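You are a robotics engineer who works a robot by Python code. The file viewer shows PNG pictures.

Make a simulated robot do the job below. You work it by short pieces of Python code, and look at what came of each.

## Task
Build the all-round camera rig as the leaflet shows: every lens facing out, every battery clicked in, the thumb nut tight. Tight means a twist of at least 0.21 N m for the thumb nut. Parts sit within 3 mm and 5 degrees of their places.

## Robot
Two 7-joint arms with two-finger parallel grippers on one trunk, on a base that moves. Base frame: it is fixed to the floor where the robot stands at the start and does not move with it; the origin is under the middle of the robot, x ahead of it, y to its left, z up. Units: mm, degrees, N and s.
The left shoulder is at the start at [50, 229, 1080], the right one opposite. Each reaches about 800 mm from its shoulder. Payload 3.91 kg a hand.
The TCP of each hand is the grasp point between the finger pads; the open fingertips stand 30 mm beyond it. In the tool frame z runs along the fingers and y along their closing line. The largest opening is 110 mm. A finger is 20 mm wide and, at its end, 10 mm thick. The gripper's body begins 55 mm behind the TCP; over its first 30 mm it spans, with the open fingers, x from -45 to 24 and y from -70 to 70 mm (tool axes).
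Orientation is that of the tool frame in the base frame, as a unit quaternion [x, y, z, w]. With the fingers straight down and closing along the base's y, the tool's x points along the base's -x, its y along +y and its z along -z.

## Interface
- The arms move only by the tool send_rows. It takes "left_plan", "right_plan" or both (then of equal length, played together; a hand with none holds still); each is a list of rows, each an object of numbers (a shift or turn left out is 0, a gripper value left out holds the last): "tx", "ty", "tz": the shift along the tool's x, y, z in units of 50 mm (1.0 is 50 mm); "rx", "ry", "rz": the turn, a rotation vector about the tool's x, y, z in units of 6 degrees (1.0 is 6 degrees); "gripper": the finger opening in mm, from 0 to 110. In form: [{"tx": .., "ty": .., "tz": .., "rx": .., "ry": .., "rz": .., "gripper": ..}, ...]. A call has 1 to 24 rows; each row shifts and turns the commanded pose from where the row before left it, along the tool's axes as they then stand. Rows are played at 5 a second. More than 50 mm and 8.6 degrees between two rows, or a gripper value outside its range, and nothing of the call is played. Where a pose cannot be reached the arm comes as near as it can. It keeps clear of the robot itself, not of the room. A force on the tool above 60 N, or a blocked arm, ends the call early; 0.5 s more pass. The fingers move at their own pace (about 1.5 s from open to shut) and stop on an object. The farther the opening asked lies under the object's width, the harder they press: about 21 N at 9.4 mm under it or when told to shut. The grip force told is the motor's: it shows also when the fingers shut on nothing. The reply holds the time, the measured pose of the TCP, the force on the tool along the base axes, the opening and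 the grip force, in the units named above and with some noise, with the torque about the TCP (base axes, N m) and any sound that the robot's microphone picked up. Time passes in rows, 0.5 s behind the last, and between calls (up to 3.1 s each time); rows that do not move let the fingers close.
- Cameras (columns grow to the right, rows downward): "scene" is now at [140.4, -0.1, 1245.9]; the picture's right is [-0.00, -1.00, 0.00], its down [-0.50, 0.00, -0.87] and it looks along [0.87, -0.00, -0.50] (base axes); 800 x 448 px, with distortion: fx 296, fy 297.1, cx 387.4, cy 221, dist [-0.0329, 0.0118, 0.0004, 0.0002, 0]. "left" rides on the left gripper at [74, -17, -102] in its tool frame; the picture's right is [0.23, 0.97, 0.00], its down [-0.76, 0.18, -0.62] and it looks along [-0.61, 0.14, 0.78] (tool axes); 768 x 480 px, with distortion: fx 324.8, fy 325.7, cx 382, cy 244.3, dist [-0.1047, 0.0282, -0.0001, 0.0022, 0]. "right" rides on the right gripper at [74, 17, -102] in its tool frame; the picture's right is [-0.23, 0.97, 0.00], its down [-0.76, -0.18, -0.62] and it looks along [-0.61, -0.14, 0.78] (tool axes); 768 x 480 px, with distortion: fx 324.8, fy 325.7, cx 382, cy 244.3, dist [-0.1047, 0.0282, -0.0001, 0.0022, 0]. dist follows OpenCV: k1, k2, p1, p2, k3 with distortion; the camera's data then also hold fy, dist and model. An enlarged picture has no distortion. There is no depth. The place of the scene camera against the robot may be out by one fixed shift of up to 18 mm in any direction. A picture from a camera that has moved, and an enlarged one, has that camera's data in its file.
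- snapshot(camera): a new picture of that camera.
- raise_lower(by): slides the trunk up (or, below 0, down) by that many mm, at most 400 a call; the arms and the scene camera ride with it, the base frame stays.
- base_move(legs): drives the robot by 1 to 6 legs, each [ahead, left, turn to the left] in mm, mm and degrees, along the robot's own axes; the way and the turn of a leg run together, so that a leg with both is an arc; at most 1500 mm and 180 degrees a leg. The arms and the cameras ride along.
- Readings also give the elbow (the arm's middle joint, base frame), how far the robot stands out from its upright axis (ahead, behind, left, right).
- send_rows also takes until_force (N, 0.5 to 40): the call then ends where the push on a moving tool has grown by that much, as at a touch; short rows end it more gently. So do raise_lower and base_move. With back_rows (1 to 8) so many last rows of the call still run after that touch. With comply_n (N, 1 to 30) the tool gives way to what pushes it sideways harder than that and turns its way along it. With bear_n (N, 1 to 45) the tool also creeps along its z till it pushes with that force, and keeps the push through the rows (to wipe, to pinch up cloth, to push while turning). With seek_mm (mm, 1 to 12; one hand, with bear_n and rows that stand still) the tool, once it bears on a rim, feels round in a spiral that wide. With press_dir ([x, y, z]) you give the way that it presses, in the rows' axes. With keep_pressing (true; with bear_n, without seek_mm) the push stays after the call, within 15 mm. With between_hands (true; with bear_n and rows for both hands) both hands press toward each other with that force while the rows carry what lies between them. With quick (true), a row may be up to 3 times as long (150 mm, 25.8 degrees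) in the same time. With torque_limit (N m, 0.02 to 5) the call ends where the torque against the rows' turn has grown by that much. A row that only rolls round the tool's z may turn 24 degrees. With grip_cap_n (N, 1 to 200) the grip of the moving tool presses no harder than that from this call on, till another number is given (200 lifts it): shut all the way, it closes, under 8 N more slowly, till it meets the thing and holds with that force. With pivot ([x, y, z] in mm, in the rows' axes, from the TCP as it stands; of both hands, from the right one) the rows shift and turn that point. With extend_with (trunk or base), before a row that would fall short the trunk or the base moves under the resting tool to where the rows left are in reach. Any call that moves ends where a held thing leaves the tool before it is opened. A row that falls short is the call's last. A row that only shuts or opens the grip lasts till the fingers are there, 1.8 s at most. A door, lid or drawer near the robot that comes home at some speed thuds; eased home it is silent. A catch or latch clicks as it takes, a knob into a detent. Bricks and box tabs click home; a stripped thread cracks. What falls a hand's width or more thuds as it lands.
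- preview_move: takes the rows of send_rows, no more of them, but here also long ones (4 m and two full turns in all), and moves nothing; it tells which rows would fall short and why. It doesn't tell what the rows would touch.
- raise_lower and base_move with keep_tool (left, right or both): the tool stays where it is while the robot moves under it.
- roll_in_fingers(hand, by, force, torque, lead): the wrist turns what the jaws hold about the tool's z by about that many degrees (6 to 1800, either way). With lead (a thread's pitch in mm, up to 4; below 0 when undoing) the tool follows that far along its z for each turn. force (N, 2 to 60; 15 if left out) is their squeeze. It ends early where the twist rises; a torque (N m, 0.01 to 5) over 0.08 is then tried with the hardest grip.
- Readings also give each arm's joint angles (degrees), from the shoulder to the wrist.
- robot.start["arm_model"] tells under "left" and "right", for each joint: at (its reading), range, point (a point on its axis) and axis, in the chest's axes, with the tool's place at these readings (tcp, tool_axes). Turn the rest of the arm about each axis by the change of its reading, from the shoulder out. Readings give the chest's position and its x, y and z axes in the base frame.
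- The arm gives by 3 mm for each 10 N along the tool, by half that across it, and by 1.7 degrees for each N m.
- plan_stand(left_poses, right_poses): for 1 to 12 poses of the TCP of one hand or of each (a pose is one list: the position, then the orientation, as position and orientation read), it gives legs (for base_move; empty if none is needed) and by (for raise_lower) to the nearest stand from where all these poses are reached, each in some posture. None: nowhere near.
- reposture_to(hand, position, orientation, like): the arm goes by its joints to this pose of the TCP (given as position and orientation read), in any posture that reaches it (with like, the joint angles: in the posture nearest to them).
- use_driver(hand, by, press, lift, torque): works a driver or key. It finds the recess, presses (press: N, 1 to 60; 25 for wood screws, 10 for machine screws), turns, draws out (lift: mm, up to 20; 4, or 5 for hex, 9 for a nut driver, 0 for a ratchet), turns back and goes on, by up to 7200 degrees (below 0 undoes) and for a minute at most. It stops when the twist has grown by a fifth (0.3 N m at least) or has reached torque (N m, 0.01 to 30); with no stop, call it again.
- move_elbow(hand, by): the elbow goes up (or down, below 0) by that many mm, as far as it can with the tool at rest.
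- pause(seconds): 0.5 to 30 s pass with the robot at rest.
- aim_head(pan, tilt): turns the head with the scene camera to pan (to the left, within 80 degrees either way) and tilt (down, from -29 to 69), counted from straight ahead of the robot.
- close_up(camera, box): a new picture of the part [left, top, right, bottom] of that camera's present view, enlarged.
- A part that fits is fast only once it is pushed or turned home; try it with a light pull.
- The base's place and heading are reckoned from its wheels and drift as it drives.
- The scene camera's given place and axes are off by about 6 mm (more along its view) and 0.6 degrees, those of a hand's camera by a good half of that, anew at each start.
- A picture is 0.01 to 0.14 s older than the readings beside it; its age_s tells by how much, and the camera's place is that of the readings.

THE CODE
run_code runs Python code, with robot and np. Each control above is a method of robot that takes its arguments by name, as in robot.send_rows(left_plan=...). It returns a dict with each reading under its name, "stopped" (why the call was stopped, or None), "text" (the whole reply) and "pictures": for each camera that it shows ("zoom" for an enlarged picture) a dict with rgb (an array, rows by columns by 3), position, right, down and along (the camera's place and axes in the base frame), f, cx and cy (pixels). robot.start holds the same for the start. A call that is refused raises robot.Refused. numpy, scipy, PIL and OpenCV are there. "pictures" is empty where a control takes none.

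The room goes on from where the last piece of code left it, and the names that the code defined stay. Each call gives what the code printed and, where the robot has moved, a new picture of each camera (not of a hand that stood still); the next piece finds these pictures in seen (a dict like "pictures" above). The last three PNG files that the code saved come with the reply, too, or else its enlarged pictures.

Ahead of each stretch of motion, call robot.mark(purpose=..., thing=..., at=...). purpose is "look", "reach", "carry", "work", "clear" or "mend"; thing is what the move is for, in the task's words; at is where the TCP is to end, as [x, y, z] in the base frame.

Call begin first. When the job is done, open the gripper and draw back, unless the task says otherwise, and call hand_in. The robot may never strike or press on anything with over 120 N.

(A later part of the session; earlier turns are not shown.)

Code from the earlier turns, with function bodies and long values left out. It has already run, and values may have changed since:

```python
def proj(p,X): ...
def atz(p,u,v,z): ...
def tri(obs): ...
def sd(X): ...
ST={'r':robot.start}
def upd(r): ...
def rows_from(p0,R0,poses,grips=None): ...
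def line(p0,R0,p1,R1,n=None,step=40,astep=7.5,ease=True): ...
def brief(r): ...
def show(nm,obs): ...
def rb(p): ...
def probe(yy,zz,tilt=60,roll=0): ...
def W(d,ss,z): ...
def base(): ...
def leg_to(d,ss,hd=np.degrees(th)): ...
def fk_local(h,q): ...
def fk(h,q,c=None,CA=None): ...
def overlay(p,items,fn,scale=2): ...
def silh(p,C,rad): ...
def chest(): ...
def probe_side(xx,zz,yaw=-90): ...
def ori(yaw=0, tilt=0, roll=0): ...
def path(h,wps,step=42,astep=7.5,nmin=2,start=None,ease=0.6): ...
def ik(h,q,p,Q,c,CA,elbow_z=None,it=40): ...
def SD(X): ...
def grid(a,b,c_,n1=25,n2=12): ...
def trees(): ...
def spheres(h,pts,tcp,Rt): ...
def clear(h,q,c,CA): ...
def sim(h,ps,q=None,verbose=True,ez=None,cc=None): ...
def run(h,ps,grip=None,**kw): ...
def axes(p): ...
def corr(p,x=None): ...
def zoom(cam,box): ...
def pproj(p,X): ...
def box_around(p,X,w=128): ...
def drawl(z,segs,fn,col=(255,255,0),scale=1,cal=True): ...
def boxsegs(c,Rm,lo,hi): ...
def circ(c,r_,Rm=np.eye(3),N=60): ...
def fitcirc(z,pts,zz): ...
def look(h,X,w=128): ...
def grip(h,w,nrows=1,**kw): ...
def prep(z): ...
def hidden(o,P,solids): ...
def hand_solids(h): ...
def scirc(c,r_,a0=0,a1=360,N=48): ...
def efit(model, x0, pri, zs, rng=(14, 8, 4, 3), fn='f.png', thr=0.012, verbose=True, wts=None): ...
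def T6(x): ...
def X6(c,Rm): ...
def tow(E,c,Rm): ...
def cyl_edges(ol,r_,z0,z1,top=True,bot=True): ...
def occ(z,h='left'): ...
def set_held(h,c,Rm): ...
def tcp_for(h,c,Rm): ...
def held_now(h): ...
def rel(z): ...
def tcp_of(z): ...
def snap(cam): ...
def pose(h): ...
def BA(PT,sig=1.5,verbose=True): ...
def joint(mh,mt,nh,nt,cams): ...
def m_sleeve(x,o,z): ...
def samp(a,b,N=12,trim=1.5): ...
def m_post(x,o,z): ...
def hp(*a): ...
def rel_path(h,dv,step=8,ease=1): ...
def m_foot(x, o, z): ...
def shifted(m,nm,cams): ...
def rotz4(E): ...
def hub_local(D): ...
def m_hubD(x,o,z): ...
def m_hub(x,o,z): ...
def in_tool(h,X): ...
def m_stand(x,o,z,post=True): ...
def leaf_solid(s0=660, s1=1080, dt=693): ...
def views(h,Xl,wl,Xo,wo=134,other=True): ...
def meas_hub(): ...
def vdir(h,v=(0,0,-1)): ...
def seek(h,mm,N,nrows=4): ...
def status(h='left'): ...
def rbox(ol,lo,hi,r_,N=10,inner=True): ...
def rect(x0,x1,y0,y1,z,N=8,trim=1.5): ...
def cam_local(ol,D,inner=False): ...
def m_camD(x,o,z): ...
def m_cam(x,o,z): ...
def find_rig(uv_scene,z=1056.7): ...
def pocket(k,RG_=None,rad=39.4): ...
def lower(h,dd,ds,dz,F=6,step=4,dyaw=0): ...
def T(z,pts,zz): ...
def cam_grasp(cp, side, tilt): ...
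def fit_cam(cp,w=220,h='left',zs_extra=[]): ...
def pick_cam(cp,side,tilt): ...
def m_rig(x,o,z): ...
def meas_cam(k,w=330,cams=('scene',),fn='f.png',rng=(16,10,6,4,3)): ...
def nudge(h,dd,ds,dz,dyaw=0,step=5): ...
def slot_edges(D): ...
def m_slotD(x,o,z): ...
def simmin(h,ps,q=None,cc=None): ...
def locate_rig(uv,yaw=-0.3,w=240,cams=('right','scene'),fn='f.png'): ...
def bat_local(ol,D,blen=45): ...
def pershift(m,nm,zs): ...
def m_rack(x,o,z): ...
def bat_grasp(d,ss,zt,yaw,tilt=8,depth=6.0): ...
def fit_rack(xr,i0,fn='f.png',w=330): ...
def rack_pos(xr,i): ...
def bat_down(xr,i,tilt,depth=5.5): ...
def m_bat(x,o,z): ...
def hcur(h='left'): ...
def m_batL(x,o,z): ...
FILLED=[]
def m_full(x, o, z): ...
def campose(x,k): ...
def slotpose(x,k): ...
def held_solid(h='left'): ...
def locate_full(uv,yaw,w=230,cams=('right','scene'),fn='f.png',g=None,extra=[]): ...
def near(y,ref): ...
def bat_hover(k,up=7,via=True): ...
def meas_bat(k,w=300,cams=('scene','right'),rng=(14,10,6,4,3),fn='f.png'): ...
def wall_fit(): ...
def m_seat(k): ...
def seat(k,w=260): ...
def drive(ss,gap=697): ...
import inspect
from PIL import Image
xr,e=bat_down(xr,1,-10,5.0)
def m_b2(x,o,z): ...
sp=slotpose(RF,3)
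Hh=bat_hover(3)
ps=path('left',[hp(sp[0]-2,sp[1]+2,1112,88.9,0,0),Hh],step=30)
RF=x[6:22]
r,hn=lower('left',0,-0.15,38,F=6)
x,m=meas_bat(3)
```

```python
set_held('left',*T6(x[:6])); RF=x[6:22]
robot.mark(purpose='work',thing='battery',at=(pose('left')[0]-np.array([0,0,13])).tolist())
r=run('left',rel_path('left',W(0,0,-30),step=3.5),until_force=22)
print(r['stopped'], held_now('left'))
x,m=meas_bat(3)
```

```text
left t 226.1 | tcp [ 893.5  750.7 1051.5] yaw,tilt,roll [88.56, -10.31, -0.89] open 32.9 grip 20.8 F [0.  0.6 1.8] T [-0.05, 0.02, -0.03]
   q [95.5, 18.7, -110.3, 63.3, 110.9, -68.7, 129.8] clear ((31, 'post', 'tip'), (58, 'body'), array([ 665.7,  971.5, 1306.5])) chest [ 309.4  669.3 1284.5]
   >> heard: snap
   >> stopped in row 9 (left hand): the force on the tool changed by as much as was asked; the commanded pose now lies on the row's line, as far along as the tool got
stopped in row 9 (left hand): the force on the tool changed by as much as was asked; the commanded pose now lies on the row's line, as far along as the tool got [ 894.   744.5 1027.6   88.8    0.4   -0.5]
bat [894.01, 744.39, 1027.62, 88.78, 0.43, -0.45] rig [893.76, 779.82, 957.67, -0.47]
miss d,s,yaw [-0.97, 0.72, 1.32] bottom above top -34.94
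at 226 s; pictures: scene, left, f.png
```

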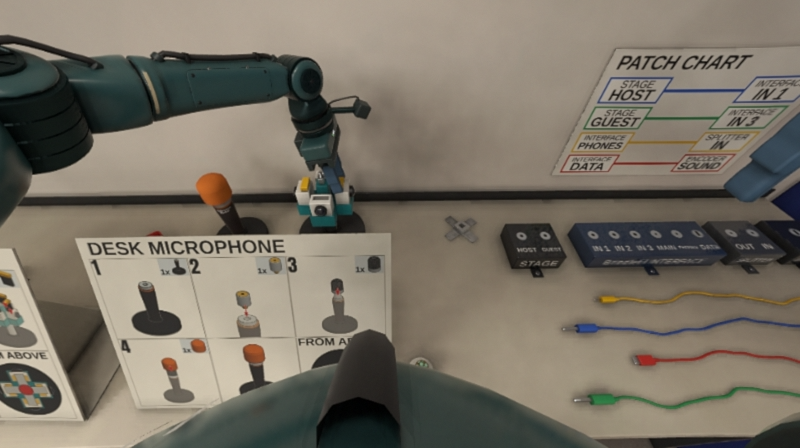

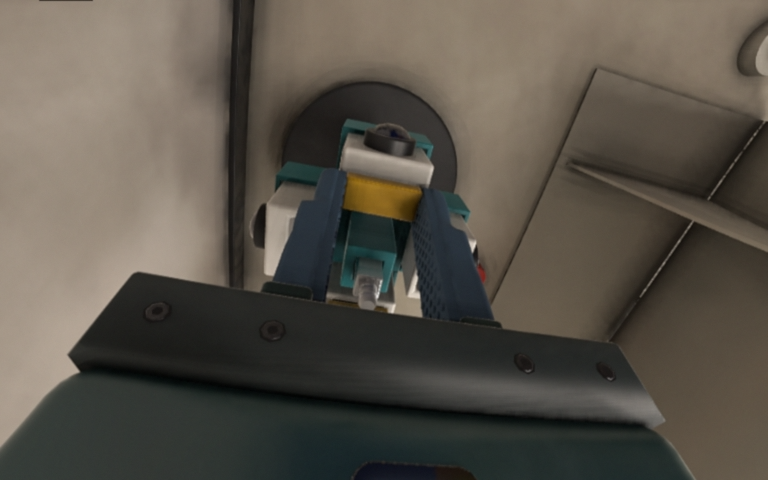

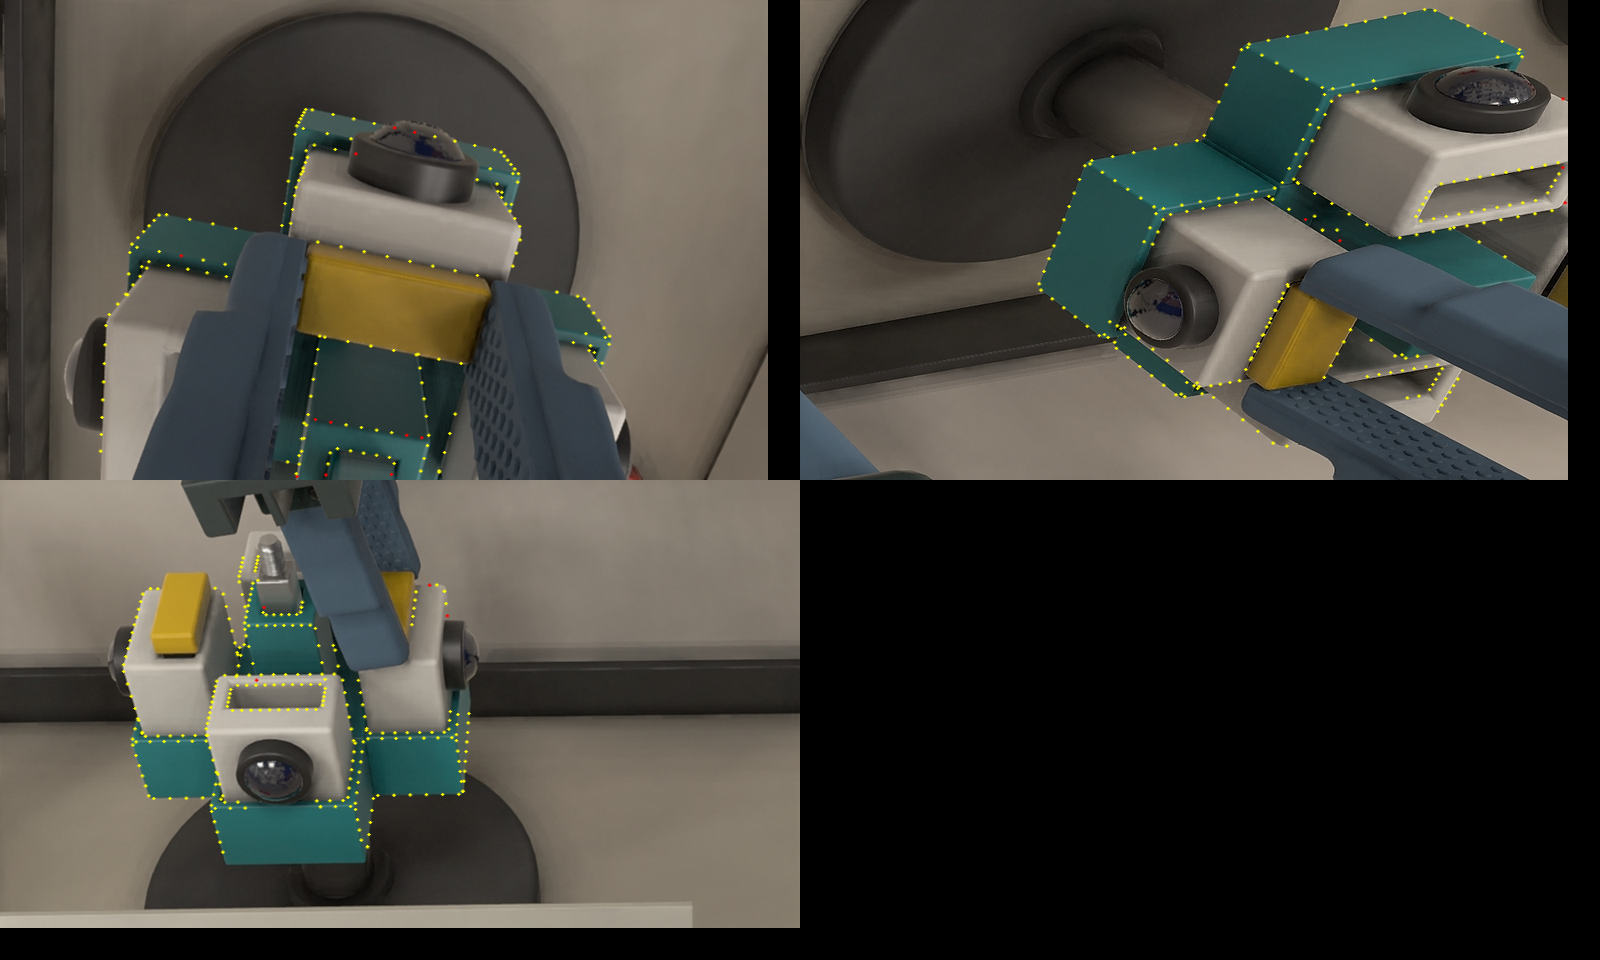

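```python
p0,Q0=pose('left'); X0=SD(p0)[0]
robot.mark(purpose='clear',thing='battery',at=W(875,850,1165).tolist())
r=grip('left',46)
FILLED.append(3); RF=x[6:22]
ps=path('left',[(p0+W(0,-1,35),Q0),(W(885,765,1130),ori(88.5,-9,0)),(W(872,850,1165),ori(89,-6,0))],step=40)
r=run('left',ps,grip=50)
seat(3)
```

```text
left t 227.4 | tcp [ 891.3  750.8 1050.2] yaw,tilt,roll [88.7, -9.67, -0.75] open 46.0 grip 0.1 F [-0.5  0.5 -0.6] T [0.01, 0.0, -0.01]
   q [95.5, 18.6, -110.6, 63.8, 110.5, -68.7, 130.4] clear ((31, 'post', 'tip'), (59, 'body'), array([ 666.3,  971. , 1306.6])) chest [ 310.   669.2 1284.8]
   >> left_mean force: [0.02, -0.12, 0.33]
   >> right_mean force: [0.0, 0.27, -0.06]
left t 228.8 | tcp [ 874.2  850.7 1165.1] yaw,tilt,roll [88.72, -6.46, -0.04] open 50.0 grip 0.1 F [ 1.1 -0.1  0.6] T [-0.03, 0.02, -0.01]
   q [109.1, 32.9, -110.0, 73.2, 113.2, -82.1, 126.4] clear ((96, 'post', 'tip'), (76, 'body'), array([ 627.3, 1043.7, 1367.8])) chest [ 310.5  669.6 1285.6]
rig [893.81, 780.27, 958.52, -0.37] cams [-0.24, -0.25, 0.04, 0.25, 0.12, -0.14, -0.5, 0.1, -0.17, -0.56, 0.05, 0.74] battery x,y,top above camera,cap h [-0.2, -0.0, 8.29, 8.91]
at 229 s; pictures: scene, left, f.png
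```

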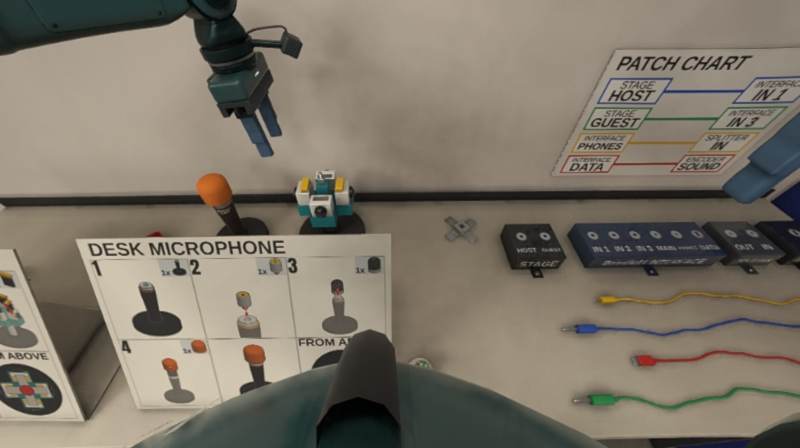

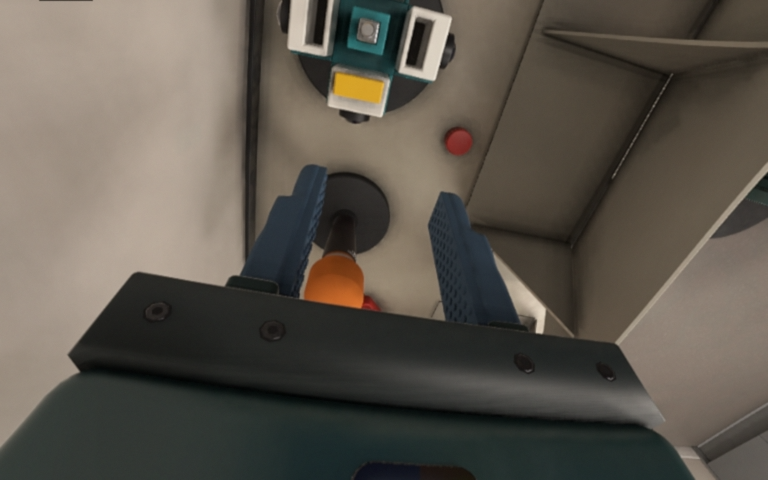

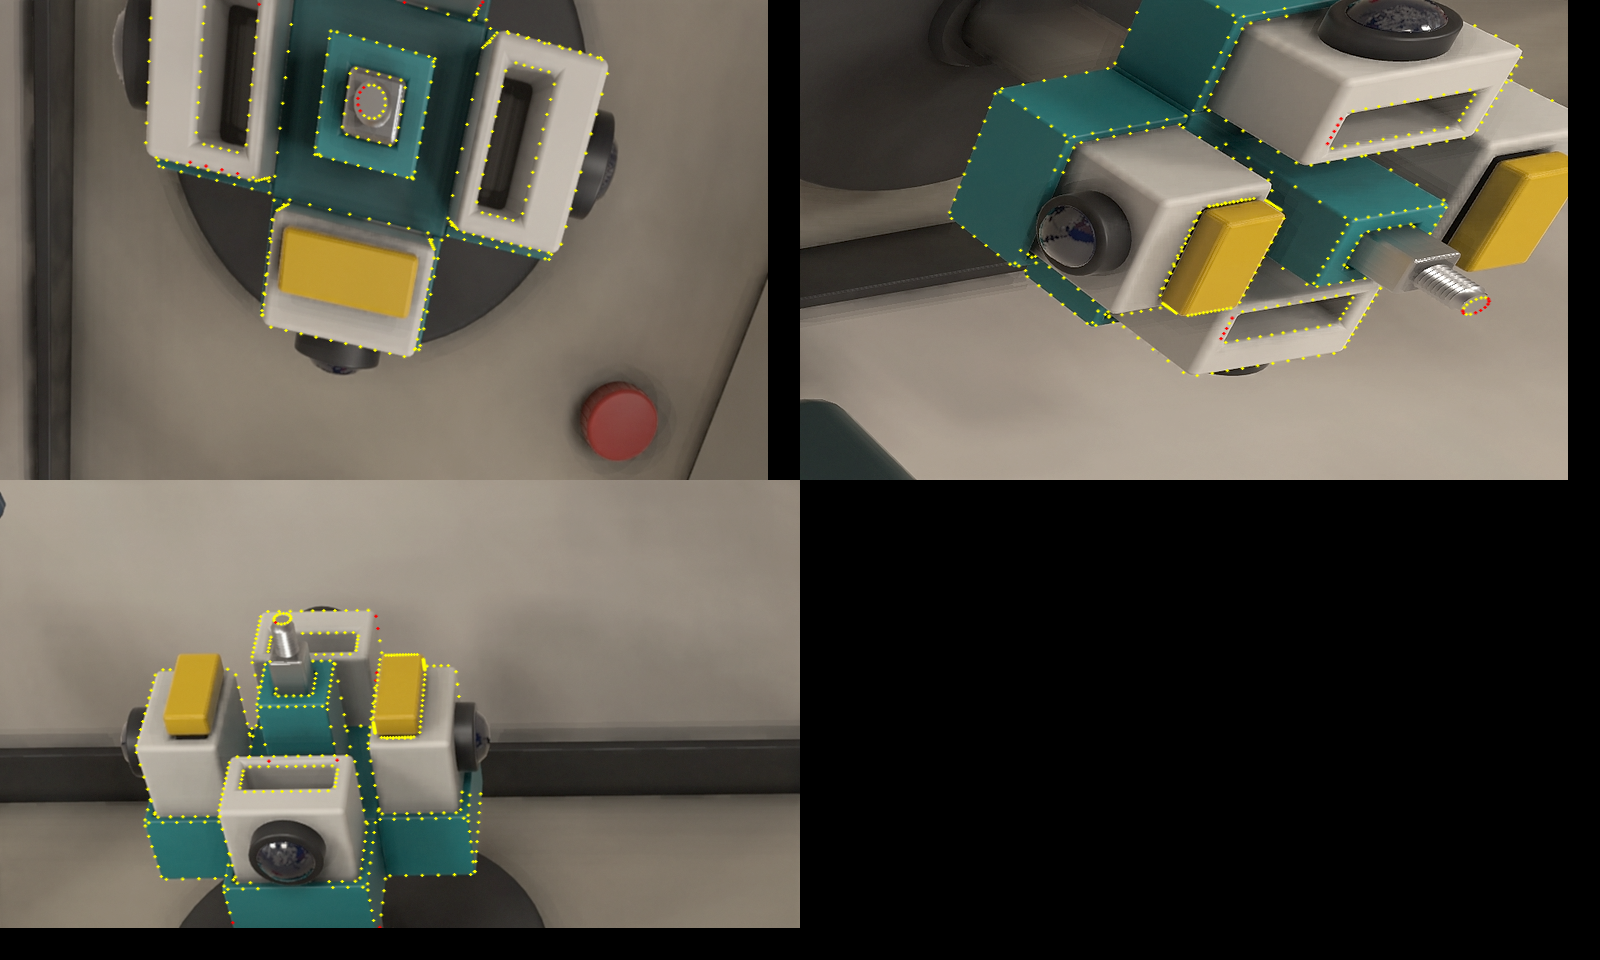

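```python
seat(1)
z1=look('scene',W(893,780,1022),134); Image.fromarray(z1['rgb']).save('a.png')
p=corr(snap('left')); Xn=atz(p,458,141,875); print(SD(Xn))
N1=look('left',Xn,128); N2=look('right',Xn,128)
Image.fromarray(np.hstack([N1['rgb'],N2['rgb']])).save('b.png')
RFn=RF.copy()
```

```text
rig [893.81, 780.29, 958.45, -0.37] cams [-0.23, -0.27, 0.01, 0.32, 0.05, 0.05, -0.51, 0.09, -0.18, -0.32, -0.14, 0.66] battery x,y,top above camera,cap h [0.25, -0.16, 9.31, 9.7]
[[767.3 868.7 875. ]]
at 229 s; pictures: f.png, a.png, b.png
```

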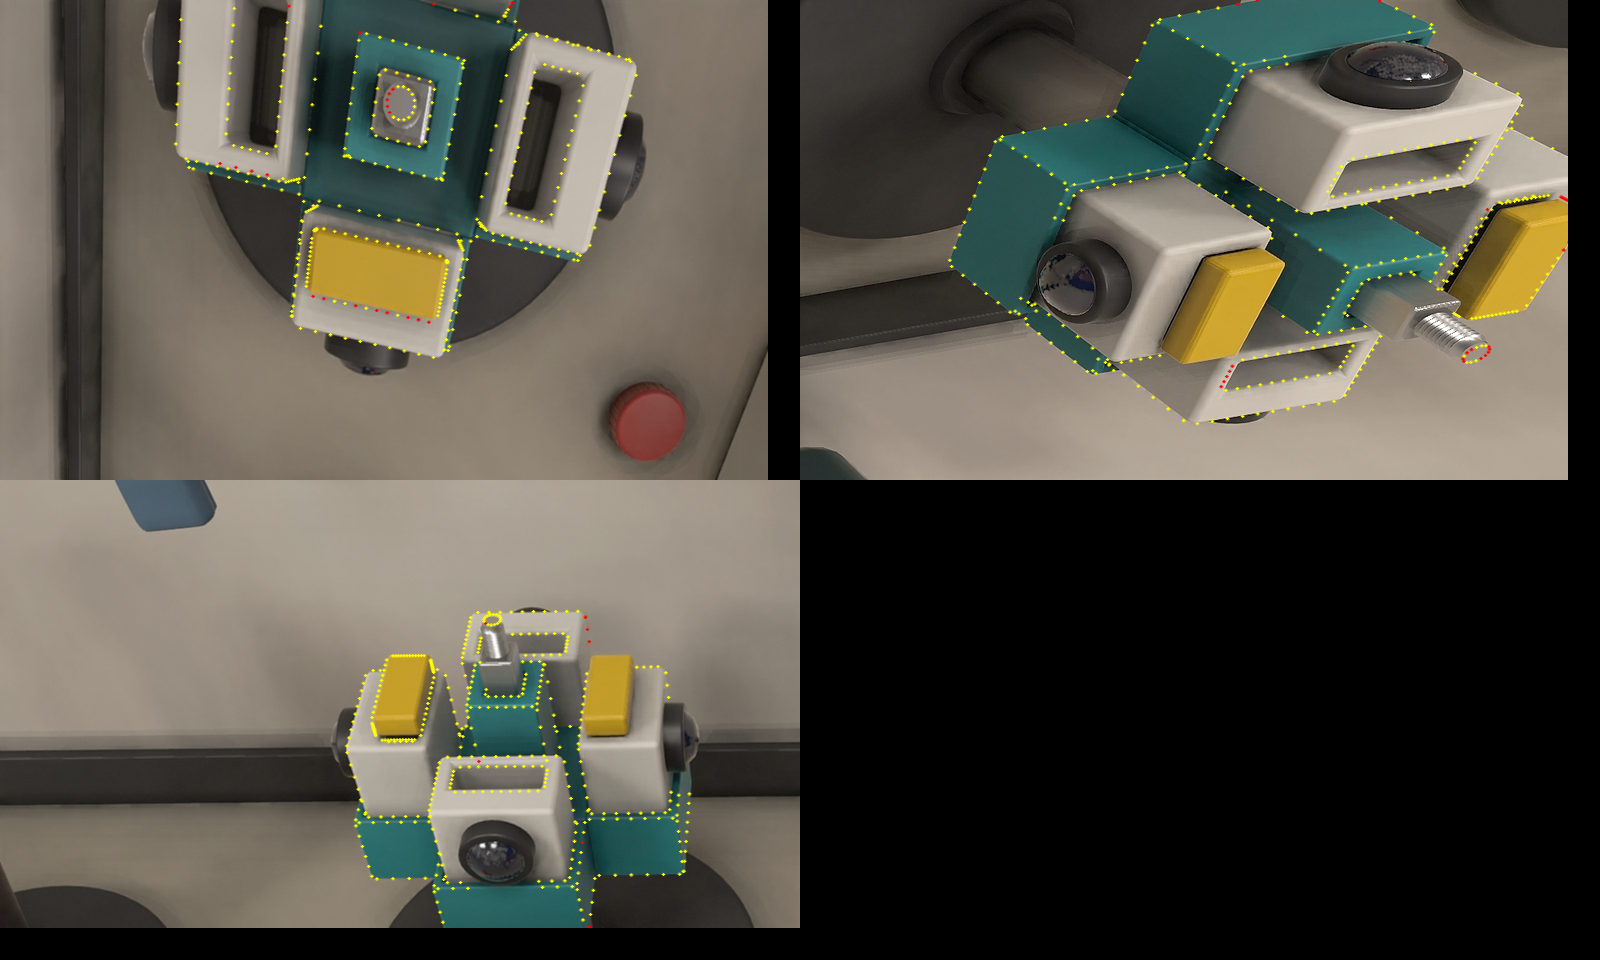

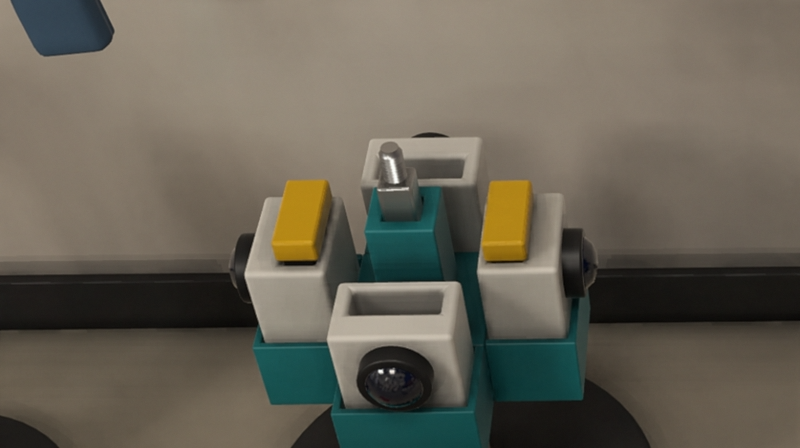

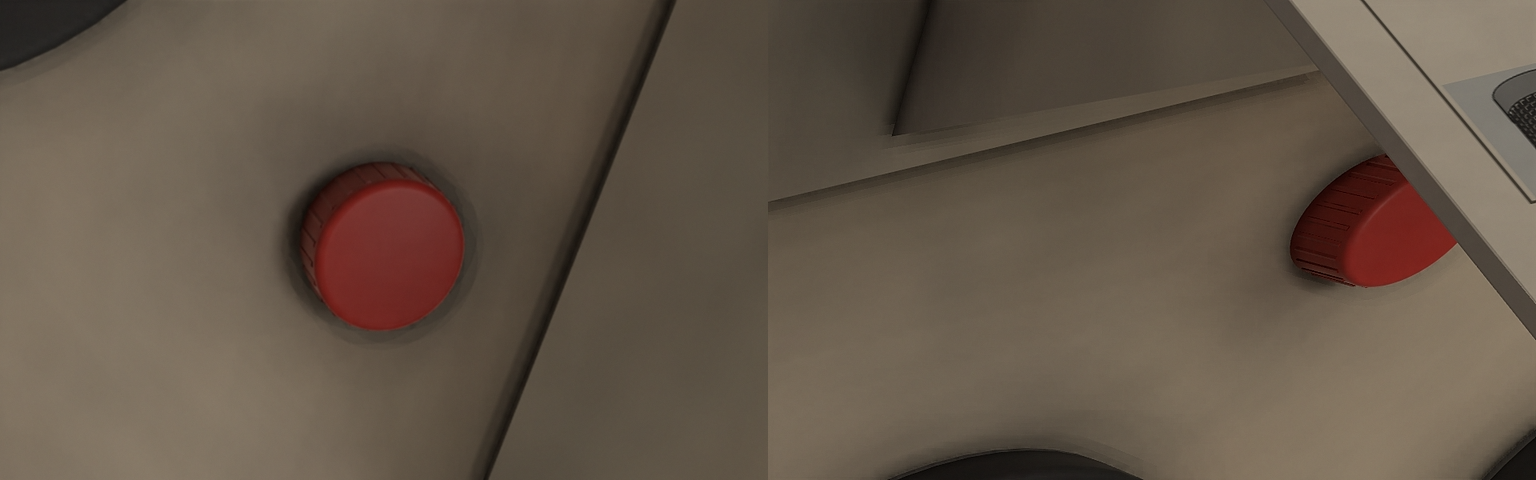

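```python
c0,CA0=chest(ST['r']) if False else (None,None)
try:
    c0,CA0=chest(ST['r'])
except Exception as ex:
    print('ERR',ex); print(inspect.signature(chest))
print(SD(c0))
OFF=np.array([-20.,-7.,0])
for i in (2,3):
  for sb in (1260,1300,1340,1380):
    for tl in (-10,-5,0,5):
        X=SD(rack_pos(xr,i))[0]
        G,Qc=bat_grasp(X[0],X[1],X[2],89,tl,5)
        cc=(W(326,sb,1286),CA0)
        st=(W(326+560,sb+181,1165),ori(89,-6,0))
        ps=path('left',[(G+W(48,0,130),Qc),(G+W(4,0,32),Qc),(G,Qc)],start=st)
        q,res=simmin('left',ps,cc=cc)
        print(i,sb,tl,res[0],res[1:5],res[-1])
```

```text
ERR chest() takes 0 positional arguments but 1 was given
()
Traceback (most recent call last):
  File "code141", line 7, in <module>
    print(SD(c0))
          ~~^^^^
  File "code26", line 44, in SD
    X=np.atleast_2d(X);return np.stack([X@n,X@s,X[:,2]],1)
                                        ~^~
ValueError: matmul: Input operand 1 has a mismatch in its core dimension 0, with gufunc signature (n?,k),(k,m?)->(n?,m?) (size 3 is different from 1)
at 229 s; pictures: none, as the robot has not moved
```

```python
c0,CA0=chest()
print(SD(c0))
OFF=np.array([-20.,-7.,0])
for i in (2,3):
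  for sb in (1260,1300,1340,1380):
    for tl in (-10,-5,0,5):
        X=SD(rack_pos(xr,i))[0]
        G,Qc=bat_grasp(X[0],X[1],X[2],89,tl,5)
        cc=(W(326,sb,1286),CA0)
        st=(W(326+560,sb+181,1165),ori(89,-6,0))
        ps=path('left',[(G+W(48,0,130),Qc),(G+W(4,0,32),Qc),(G,Qc)],start=st)
        q,res=simmin('left',ps,cc=cc)
        print(i,sb,tl,res[0],res[1:5],res[-1])
```

```text
[[ 310.5  669.6 1285.6]]
2 1260 -10 (52, 'rigleaf', 'body', 7) ('wall', 70, 'err', np.float64(0.0)) [90.0, 63.0, -122.0, 92.0, 100.0, -54.0, 114.0]
2 1260 -5 (45, 'rigleaf', 'body', 7) ('wall', 70, 'err', np.float64(0.0)) [92.0, 61.0, -124.0, 94.0, 94.0, -55.0, 121.0]
2 1260 0 (36, 'rigleaf', 'fore', 9) ('wall', 70, 'err', np.float64(0.0)) [94.0, 58.0, -126.0, 95.0, 89.0, -57.0, 127.0]
2 1260 5 (27, 'rigleaf', 'fore', 9) ('wall', 71, 'err', np.float64(0.0)) [95.0, 56.0, -128.0, 97.0, 84.0, -59.0, 133.0]
2 1300 -10 (52, 'rigleaf', 'body', 6) ('wall', 73, 'err', np.float64(0.0)) [90.0, 59.0, -122.0, 95.0, 97.0, -53.0, 122.0]
2 1300 -5 (45, 'rigleaf', 'body', 5) ('wall', 74, 'err', np.float64(0.0)) [92.0, 56.0, -124.0, 97.0, 92.0, -55.0, 128.0]
2 1300 0 (40, 'rigleaf', 'body', 5) ('wall', 74, 'err', np.float64(0.0)) [94.0, 54.0, -126.0, 98.0, 88.0, -57.0, 134.0]
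2 1300 5 (32, 'rigleaf', 'fore', 7) ('wall', 74, 'err', np.float64(0.0)) [95.0, 51.0, -128.0, 98.0, 84.0, -60.0, 140.0]
2 1340 -10 (52, 'rigleaf', 'body', 5) ('wall', 77, 'err', np.float64(0.0)) [91.0, 54.0, -122.0, 97.0, 95.0, -52.0, 129.0]
2 1340 -5 (45, 'rigleaf', 'body', 5) ('wall', 77, 'err', np.float64(0.0)) [92.0, 51.0, -124.0, 98.0, 91.0, -54.0, 135.0]
2 1340 0 (40, 'rigleaf', 'body', 4) ('wall', 80, 'err', np.float64(0.0)) [94.0, 48.0, -126.0, 99.0, 87.0, -57.0, 141.0]
2 1340 5 (36, 'rigleaf', 'fore', 6) ('wall', 80, 'err', np.float64(0.0)) [95.0, 45.0, -128.0, 99.0, 84.0, -60.0, 146.0]
2 1380 -10 (50, 'rigleaf', 'body', 4) ('wall', 78, 'err', np.float64(0.0)) [91.0, 49.0, -122.0, 98.0, 93.0, -51.0, 136.0]
2 1380 -5 (44, 'rigleaf', 'body', 4) ('wall', 79, 'err', np.float64(0.0)) [92.0, 46.0, -124.0, 99.0, 90.0, -54.0, 142.0]
2 1380 0 (39, 'rigleaf', 'body', 4) ('wall', 79, 'err', np.float64(0.0)) [94.0, 43.0, -126.0, 99.0, 87.0, -57.0, 147.0]
2 1380 5 (38, 'rigleaf', 'body', 4) ('wall', 79, 'err', np.float64(0.0)) [94.0, 39.0, -127.0, 99.0, 85.0, -60.0, 151.0]
3 1260 -10 (87, 'rigleaf', 'body', 8) ('wall', 68, 'err', np.float64(0.0)) [90.0, 66.0, -121.0, 87.0, 103.0, -56.0, 105.0]
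3 1260 -5 (77, 'rigleaf', 'body', 8) ('wall', 68, 'err', np.float64(0.0)) [92.0, 64.0, -123.0, 89.0, 97.0, -56.0, 112.0]
3 1260 0 (66, 'rigleaf', 'fore', 10) ('wall', 68, 'err', np.float64(0.0)) [94.0, 63.0, -126.0, 91.0, 91.0, -57.0, 118.0]
3 1260 5 (52, 'rigleaf', 'fore', 10) ('wall', 68, 'err', np.float64(0.0)) [95.0, 60.0, -128.0, 93.0, 86.0, -59.0, 125.0]
3 1300 -10 (87, 'rigleaf', 'body', 7) ('wall', 70, 'err', np.float64(0.0)) [90.0, 63.0, -122.0, 91.0, 100.0, -54.0, 113.0]
3 1300 -5 (77, 'rigleaf', 'body', 7) ('wall', 70, 'err', np.float64(0.0)) [92.0, 61.0, -124.0, 93.0, 94.0, -56.0, 120.0]
3 1300 0 (68, 'rigleaf', 'body', 7) ('wall', 70, 'err', np.float64(0.0)) [94.0, 59.0, -126.0, 95.0, 89.0, -57.0, 126.0]
3 1300 5 (57, 'rigleaf', 'fore', 9) ('wall', 70, 'err', np.float64(0.0)) [95.0, 56.0, -128.0, 96.0, 85.0, -59.0, 132.0]
3 1340 -10 (87, 'rigleaf', 'body', 6) ('wall', 72, 'err', np.float64(0.0)) [90.0, 59.0, -122.0, 94.0, 98.0, -53.0, 121.0]
3 1340 -5 (78, 'rigleaf', 'body', 6) ('wall', 72, 'err', np.float64(0.0)) [92.0, 57.0, -124.0, 96.0, 92.0, -55.0, 127.0]
3 1340 0 (68, 'rigleaf', 'body', 6) ('wall', 72, 'err', np.float64(0.0)) [94.0, 54.0, -126.0, 97.0, 88.0, -57.0, 133.0]
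3 1340 5 (59, 'rigleaf', 'fore', 7) ('wall', 74, 'err', np.float64(0.0)) [95.0, 51.0, -128.0, 98.0, 84.0, -60.0, 139.0]
3 1380 -10 (88, 'rigleaf', 'body', 5) ('wall', 76, 'err', np.float64(0.0)) [91.0, 55.0, -122.0, 97.0, 95.0, -52.0, 128.0]
3 1380 -5 (78, 'rigleaf', 'body', 5) ('wall', 76, 'err', np.float64(0.0)) [92.0, 52.0, -124.0, 98.0, 91.0, -54.0, 134.0]
3 1380 0 (69, 'rigleaf', 'body', 5) ('wall', 77, 'err', np.float64(0.0)) [94.0, 49.0, -126.0, 99.0, 87.0, -57.0, 140.0]
3 1380 5 (61, 'rigleaf', 'body', 5) ('wall', 77, 'err', np.float64(0.0)) [95.0, 46.0, -128.0, 99.0, 84.0, -60.0, 145.0]
at 229 s; pictures: none, as the robot has not moved
```

```python
OFF=np.array([-24.,-18.,0])
for k_ in (2,0):
  sp=slotpose(RF,k_)
  for tl in (-5,0,5):
    G,Qc=bat_grasp(sp[0],sp[1],1027,0,tl,5)
    ps=path('left',[(G+W(0,0,110),Qc),(G,Qc)])
    q,res=simmin('left',ps)
    print(k_,tl,res)
```

```text
2 -5 ((1000000000.0,), 'wall', 65, 'err', np.float64(0.0), 'elb', [664.0, 982.0, 1303.0], [94.0, 21.0, -107.0, 68.0, 103.0, -81.0, 47.0])
2 0 ((1000000000.0,), 'wall', 68, 'err', np.float64(0.0), 'elb', [660.0, 995.0, 1310.0], [96.0, 23.0, -108.0, 75.0, 100.0, -76.0, 51.0])
2 5 ((1000000000.0,), 'wall', 70, 'err', np.float64(0.0), 'elb', [656.0, 1005.0, 1317.0], [97.0, 25.0, -110.0, 81.0, 95.0, -72.0, 56.0])
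0 -5 ((1000000000.0,), 'wall', 15, 'err', np.float64(0.0), 'elb', [677.0, 902.0, 1282.0], [90.0, 6.0, -107.0, 34.0, 107.0, -86.0, 28.0])
0 0 ((1000000000.0,), 'wall', 22, 'err', np.float64(0.0), 'elb', [675.0, 932.0, 1292.0], [92.0, 11.0, -107.0, 46.0, 103.0, -80.0, 35.0])
0 5 ((1000000000.0,), 'wall', 29, 'err', np.float64(0.0), 'elb', [671.0, 953.0, 1300.0], [94.0, 15.0, -108.0, 56.0, 100.0, -74.0, 41.0])
at 229 s; pictures: none, as the robot has not moved
```

```python
robot.mark(purpose='reach',thing='battery',at=W(775,1598,932).tolist())
drive(1290,gap=700)
WF=wall_fit()
```

```text
left t 234.5 | tcp [ 882.1 1484.6 1163.9] yaw,tilt,roll [89.51, -6.45, -0.02] open 50.0 grip 0.1 F [-1.1  0.5  0.5] T [0.01, 0.01, 0.01]
   q [109.1, 32.8, -110.0, 73.1, 113.2, -82.2, 126.4] clear ((160, 'rigleaf', 'body'), (65, 'body'), array([ 632.2, 1671.7, 1367.4])) chest [ 320.4 1293.6 1285.2]
base [ 321.8 1291.4    0. ] -41.9
wall: d(s)=1007.5+0.0100 s  (0.57 deg), n=53; robot to strip 698.7; heading vs wall -0.08
at 235 s; pictures: scene, right, left
```

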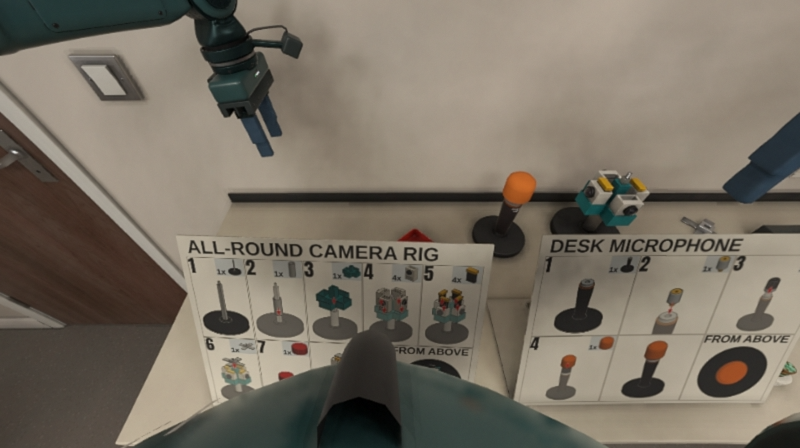

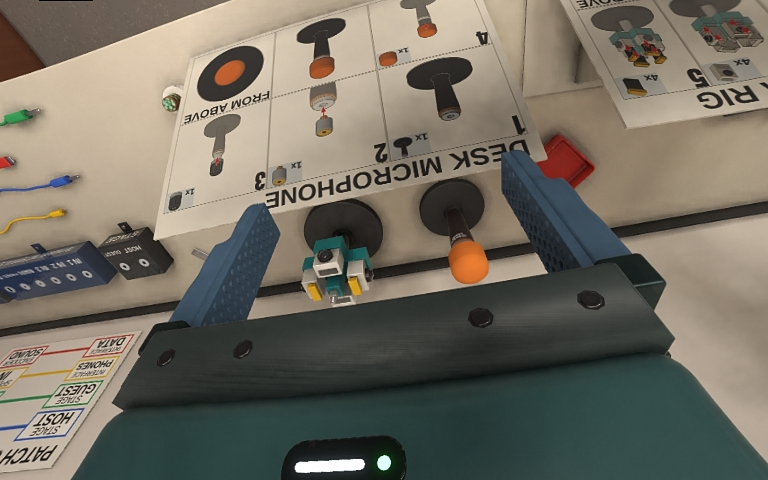

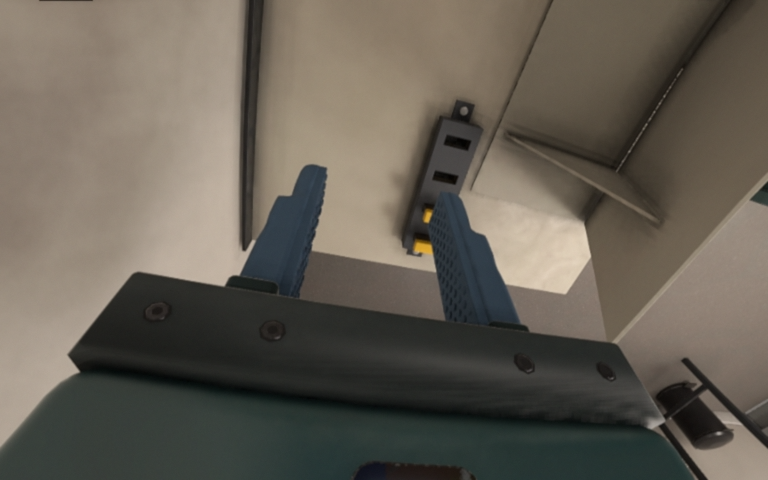

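```python
p=corr(snap('left'))
for uv,zz in [((457,143),882),((445,178),882),((424,216),906),((414,245),906),((613,343),1123)]:
    print(SD(atz(p,uv[0],uv[1],zz)))
xa=SD(atz(p,424,216,906))[0]
xr=fit_rack(np.array([xa[0]-17,xa[1]-92.3,906.5,89.5]),2,w=200)
print(SD(rack_pos(xr,2)))
```

```text
[[ 777.8 1502.   882. ]]
[[ 778.3 1547.8  882. ]]
[[ 796.1 1594.   906. ]]
[[ 797.  1638.6  906. ]]
[[ 690.  1562.4 1123. ]]
fit [776.6, 1502.19, 906.69, 89.24] +- [0.91, 0.82, 1.38, 0.38] [(46, 0.17)]
[[ 777.8 1594.5  906.7]]
at 235 s; pictures: f.png
```

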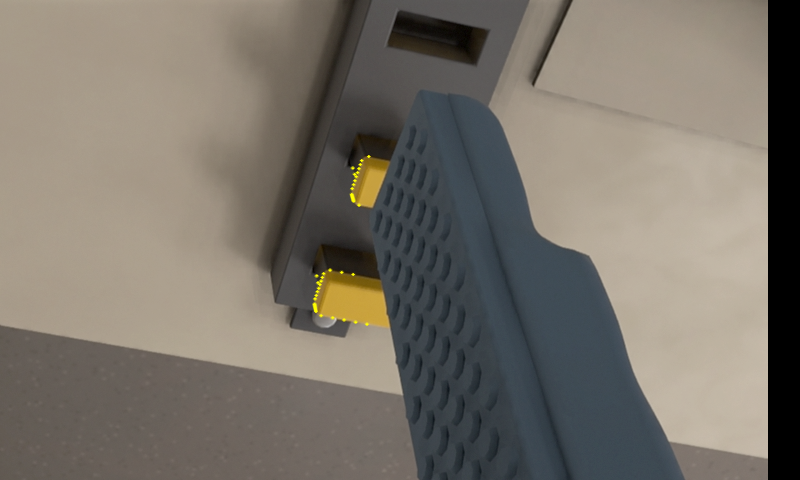

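```python
OFF=np.array([-17.,-10.,0])
X=SD(rack_pos(xr,2))[0]
TL=-2
G,Qc=bat_grasp(X[0],X[1],X[2]+1.3,xr[3],TL,5.0)
ps=path('left',[(G+W(48,-12,130),Qc),(G+W(4,0,32),Qc)])
q,res=simmin('left',ps); print(res)
if res[0][0]>30:
    robot.mark(purpose='reach',thing='battery',at=G.tolist())
    r=run('left',ps,grip=50)
    xr=fit_rack(xr,2)
```

```text
((45, 'rigleaf', 'body', 5), 'wall', 81, 'err', np.float64(0.0), 'elb', [570.0, 1762.0, 1297.0], [97.0, 54.0, -123.0, 96.0, 93.0, -60.0, 130.0])
left t 236.3 | tcp [ 778.2 1596.5  966.8] yaw,tilt,roll [89.64, -2.06, 0.34] open 50.0 grip 0.1 F [0.  0.1 0.4] T [0.01, -0.02, 0.01]
   q [96.2, 54.7, -122.5, 96.9, 92.5, -61.2, 130.2] clear ((43, 'rigleaf', 'body'), (174, 'body'), array([ 567.9, 1763.3, 1295.4])) chest [ 320.4 1293.4 1285.2]
fit [775.12, 1502.69, 907.84, 89.41] +- [0.46, 0.3, 0.59, 0.23] [(101, 0.22)]
at 236 s; pictures: scene, left, f.png
```

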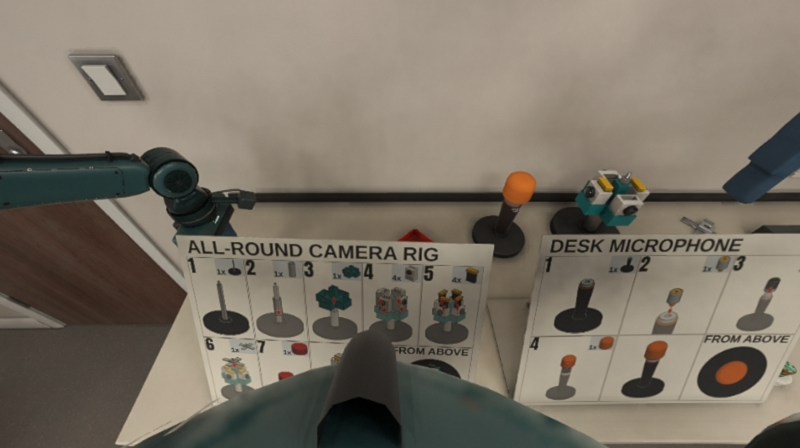

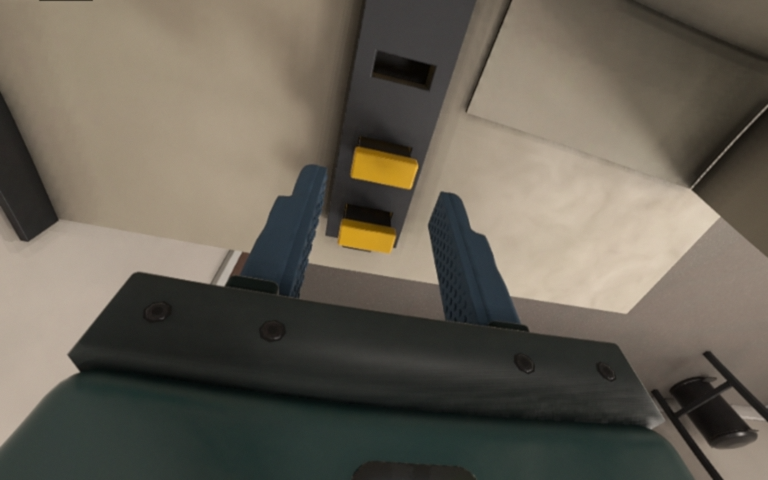

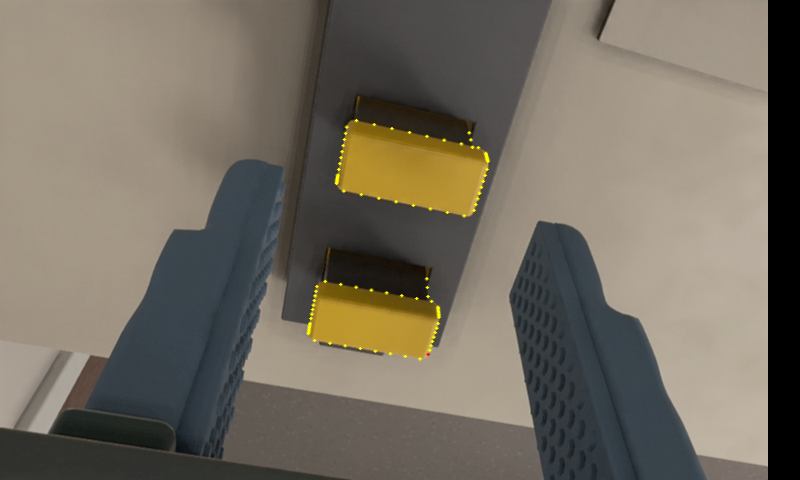

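```python
xr,e=bat_down(xr,2,TL,5.5)
```

```text
left t 237.4 | tcp [ 777.7 1595.   932.5] yaw,tilt,roll [89.23, -2.15, -0.06] open 48.0 grip 0.1 F [-0.2  0.4  0.3] T [-0.01, -0.02, 0.0]
   q [91.5, 53.1, -122.8, 94.4, 90.2, -57.0, 130.3] clear ((42, 'rigleaf', 'fore'), (176, 'body'), array([ 574.8, 1757.8, 1279.6])) chest [ 320.5 1293.5 1285.2]
fit [774.78, 1502.39, 906.7, 89.19] +- [0.44, 0.3, 0.46, 0.21] [(103, 0.47)]
cap top minus tip centre (d,s,z) [-1.6  0.8  4.2]
at 237 s; pictures: scene, left, f.png
```

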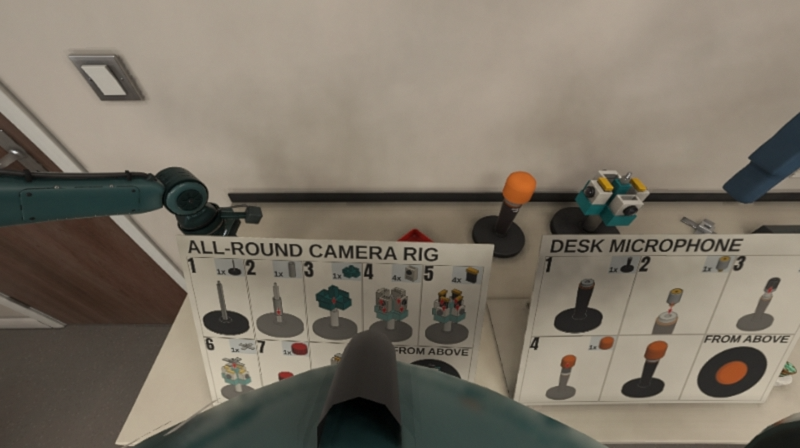

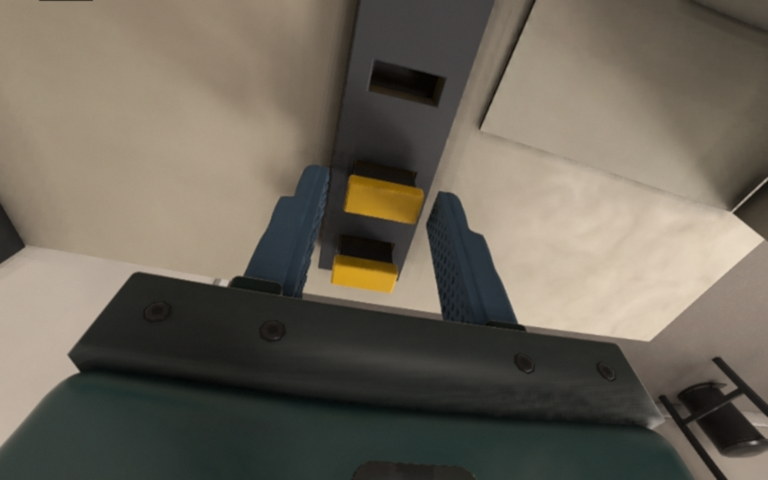

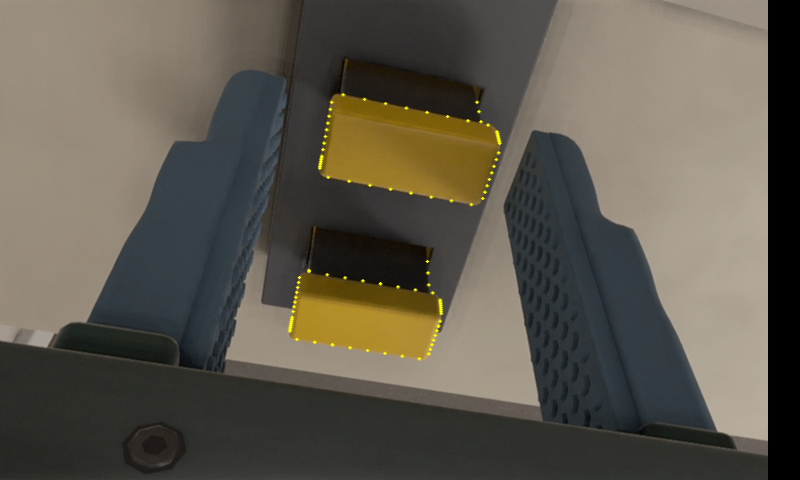

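```python
p0,Q0=pose('left')
r=run('left',[(p0+W(-1.0,0.5,-1.5),Q0)],grip=44)
r=grip('left',0)
pp,QQ=pose('left'); tip=pp+QQ.apply([0,0,30])
e=SD(rack_pos(xr,2)-tip)[0]; print(e)
set_held('left',rack_pos(xr,2)-W(e[0],0,0),T6([0,0,0,xr[3],0,0])[1])
robot.mark(purpose='carry',thing='battery',at=W(858,780,1052).tolist())
r=run('left',rel_path('left',W(0,0,26)),until_force=8)
print(r['stopped'], held_now('left'))
ps=path('left',[hp(786,1593,970,87,0,0),hp(835,1545,1070,55,0,0),hp(868,1440,1140,0,0,0)])
sim('left',ps)
```

```text
left t 238.2 | tcp [ 775.7 1597.1  930.6] yaw,tilt,roll [89.21, -2.12, -0.01] open 44.4 grip 0.1 F [-0.3 -0.5  0.4] T [0.02, 0.02, -0.05]
   q [91.4, 53.3, -122.9, 94.5, 90.0, -56.8, 130.2] clear ((42, 'rigleaf', 'fore'), (177, 'body'), array([ 573.9, 1758.5, 1279.2])) chest [ 320.4 1293.4 1285.2]
left t 239.0 | tcp [ 775.8 1597.1  930.6] yaw,tilt,roll [89.21, -2.12, -0.03] open 33.2 grip 21.2 F [ 0.4  0.3 -0.6] T [-0.03, 0.0, 0.01]
   q [91.4, 53.3, -122.9, 94.5, 90.0, -56.8, 130.2] clear ((42, 'rigleaf', 'fore'), (177, 'body'), array([ 574. , 1758.5, 1279.2])) chest [ 320.5 1293.5 1285.2]
   >> left_mean force: [0.12, -0.08, 0.18]
   >> right_mean force: [-0.17, 0.09, 0.26]
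[ 0.3 -1.3  6.1]
left t 241.1 | tcp [ 779.  1597.5  956.4] yaw,tilt,roll [89.18, -2.08, -0.09] open 33.2 grip 21.2 F [ 0.6  0.8 -1.2] T [-0.02, 0.01, 0.0]
   q [95.3, 54.3, -123.3, 96.5, 91.7, -59.4, 130.1] clear ((48, 'rigleaf', 'body'), (175, 'body'), array([ 569.7, 1762.1, 1292.3])) chest [ 320.5 1293.5 1285.2]
None [ 779.  1595.1  932.5   89.2   -0.    -0.1]
0 [ 784. 1597.  983.] err 0.0 (40, 'rigleaf', 'body') wall (169, 'body') elb [ 566. 1765. 1303.] [  98.   55. -122.   97.   94.  -63.  128.]
1 [ 793. 1590. 1017.] err 0.0 (35, 'rigleaf', 'body') wall (156, 'body') elb [ 567. 1762. 1315.] [ 102.   54. -120.   97.   97.  -67.  121.]
2 [ 805. 1579. 1045.] err 0.0 (46, 'rigleaf', 'body') wall (140, 'body') elb [ 575. 1754. 1325.] [ 104.   52. -119.   95.   99.  -71.  113.]
3 [ 819. 1566. 1069.] err 0.0 (59, 'rigleaf', 'body') wall (124, 'body') elb [ 586. 1743. 1333.] [ 105.   49. -117.   92.  102.  -74.  105.]
4 [ 832. 1552. 1088.] err 0.0 (77, 'rigleaf', 'body') wall (111, 'body') elb [ 597. 1730. 1340.] [ 106.   46. -115.   89.  104.  -77.   97.]
5 [ 842. 1540. 1103.] err 0.0 (96, 'rigleaf', 'body') wall (101, 'body') elb [ 606. 1718. 1345.] [ 106.   43. -113.   86.  105.  -79.   89.]
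6 [ 851. 1527. 1117.] err 0.0 (113, 'rigleaf', 'body') wall (94, 'body') elb [ 615. 1706. 1349.] [ 107.   40. -112.   83.  106.  -81.   82.]
7 [ 857. 1512. 1130.] err 0.0 (131, 'rigleaf', 'body') wall (91, 'body') elb [ 623. 1693. 1354.] [ 107.   38. -111.   80.  107.  -83.   75.]
8 [ 863. 1497. 1142.] err 0.0 (147, 'rigleaf', 'body') wall (90, 'body') elb [ 630. 1681. 1357.] [ 107.   35. -109.   78.  108.  -85.   68.]
9 [ 867. 1482. 1152.] err 0.0 (155, 'rigleaf', 'cam') wall (91, 'body') elb [ 636. 1668. 1360.] [ 107.   32. -108.   76.  108.  -86.   61.]
10 [ 869. 1465. 1159.] err 0.0 (159, 'rigleaf', 'cam') wall (95, 'body') elb [ 642. 1655. 1363.] [ 107.   30. -107.   74.  108.  -87.   54.]
11 [ 870. 1448. 1163.] err 0.0 (161, 'rigleaf', 'cam') wall (101, 'body') elb [ 648. 1643. 1364.] [ 107.   27. -106.   73.  108.  -88.   48.]
12 [ 870. 1440. 1164.] err 0.0 (162, 'rigleaf', 'cam') wall (105, 'body') elb [ 650. 1637. 1363.] [ 107.   26. -106.   72.  108.  -89.   45.]
at 241 s; pictures: scene, left
```

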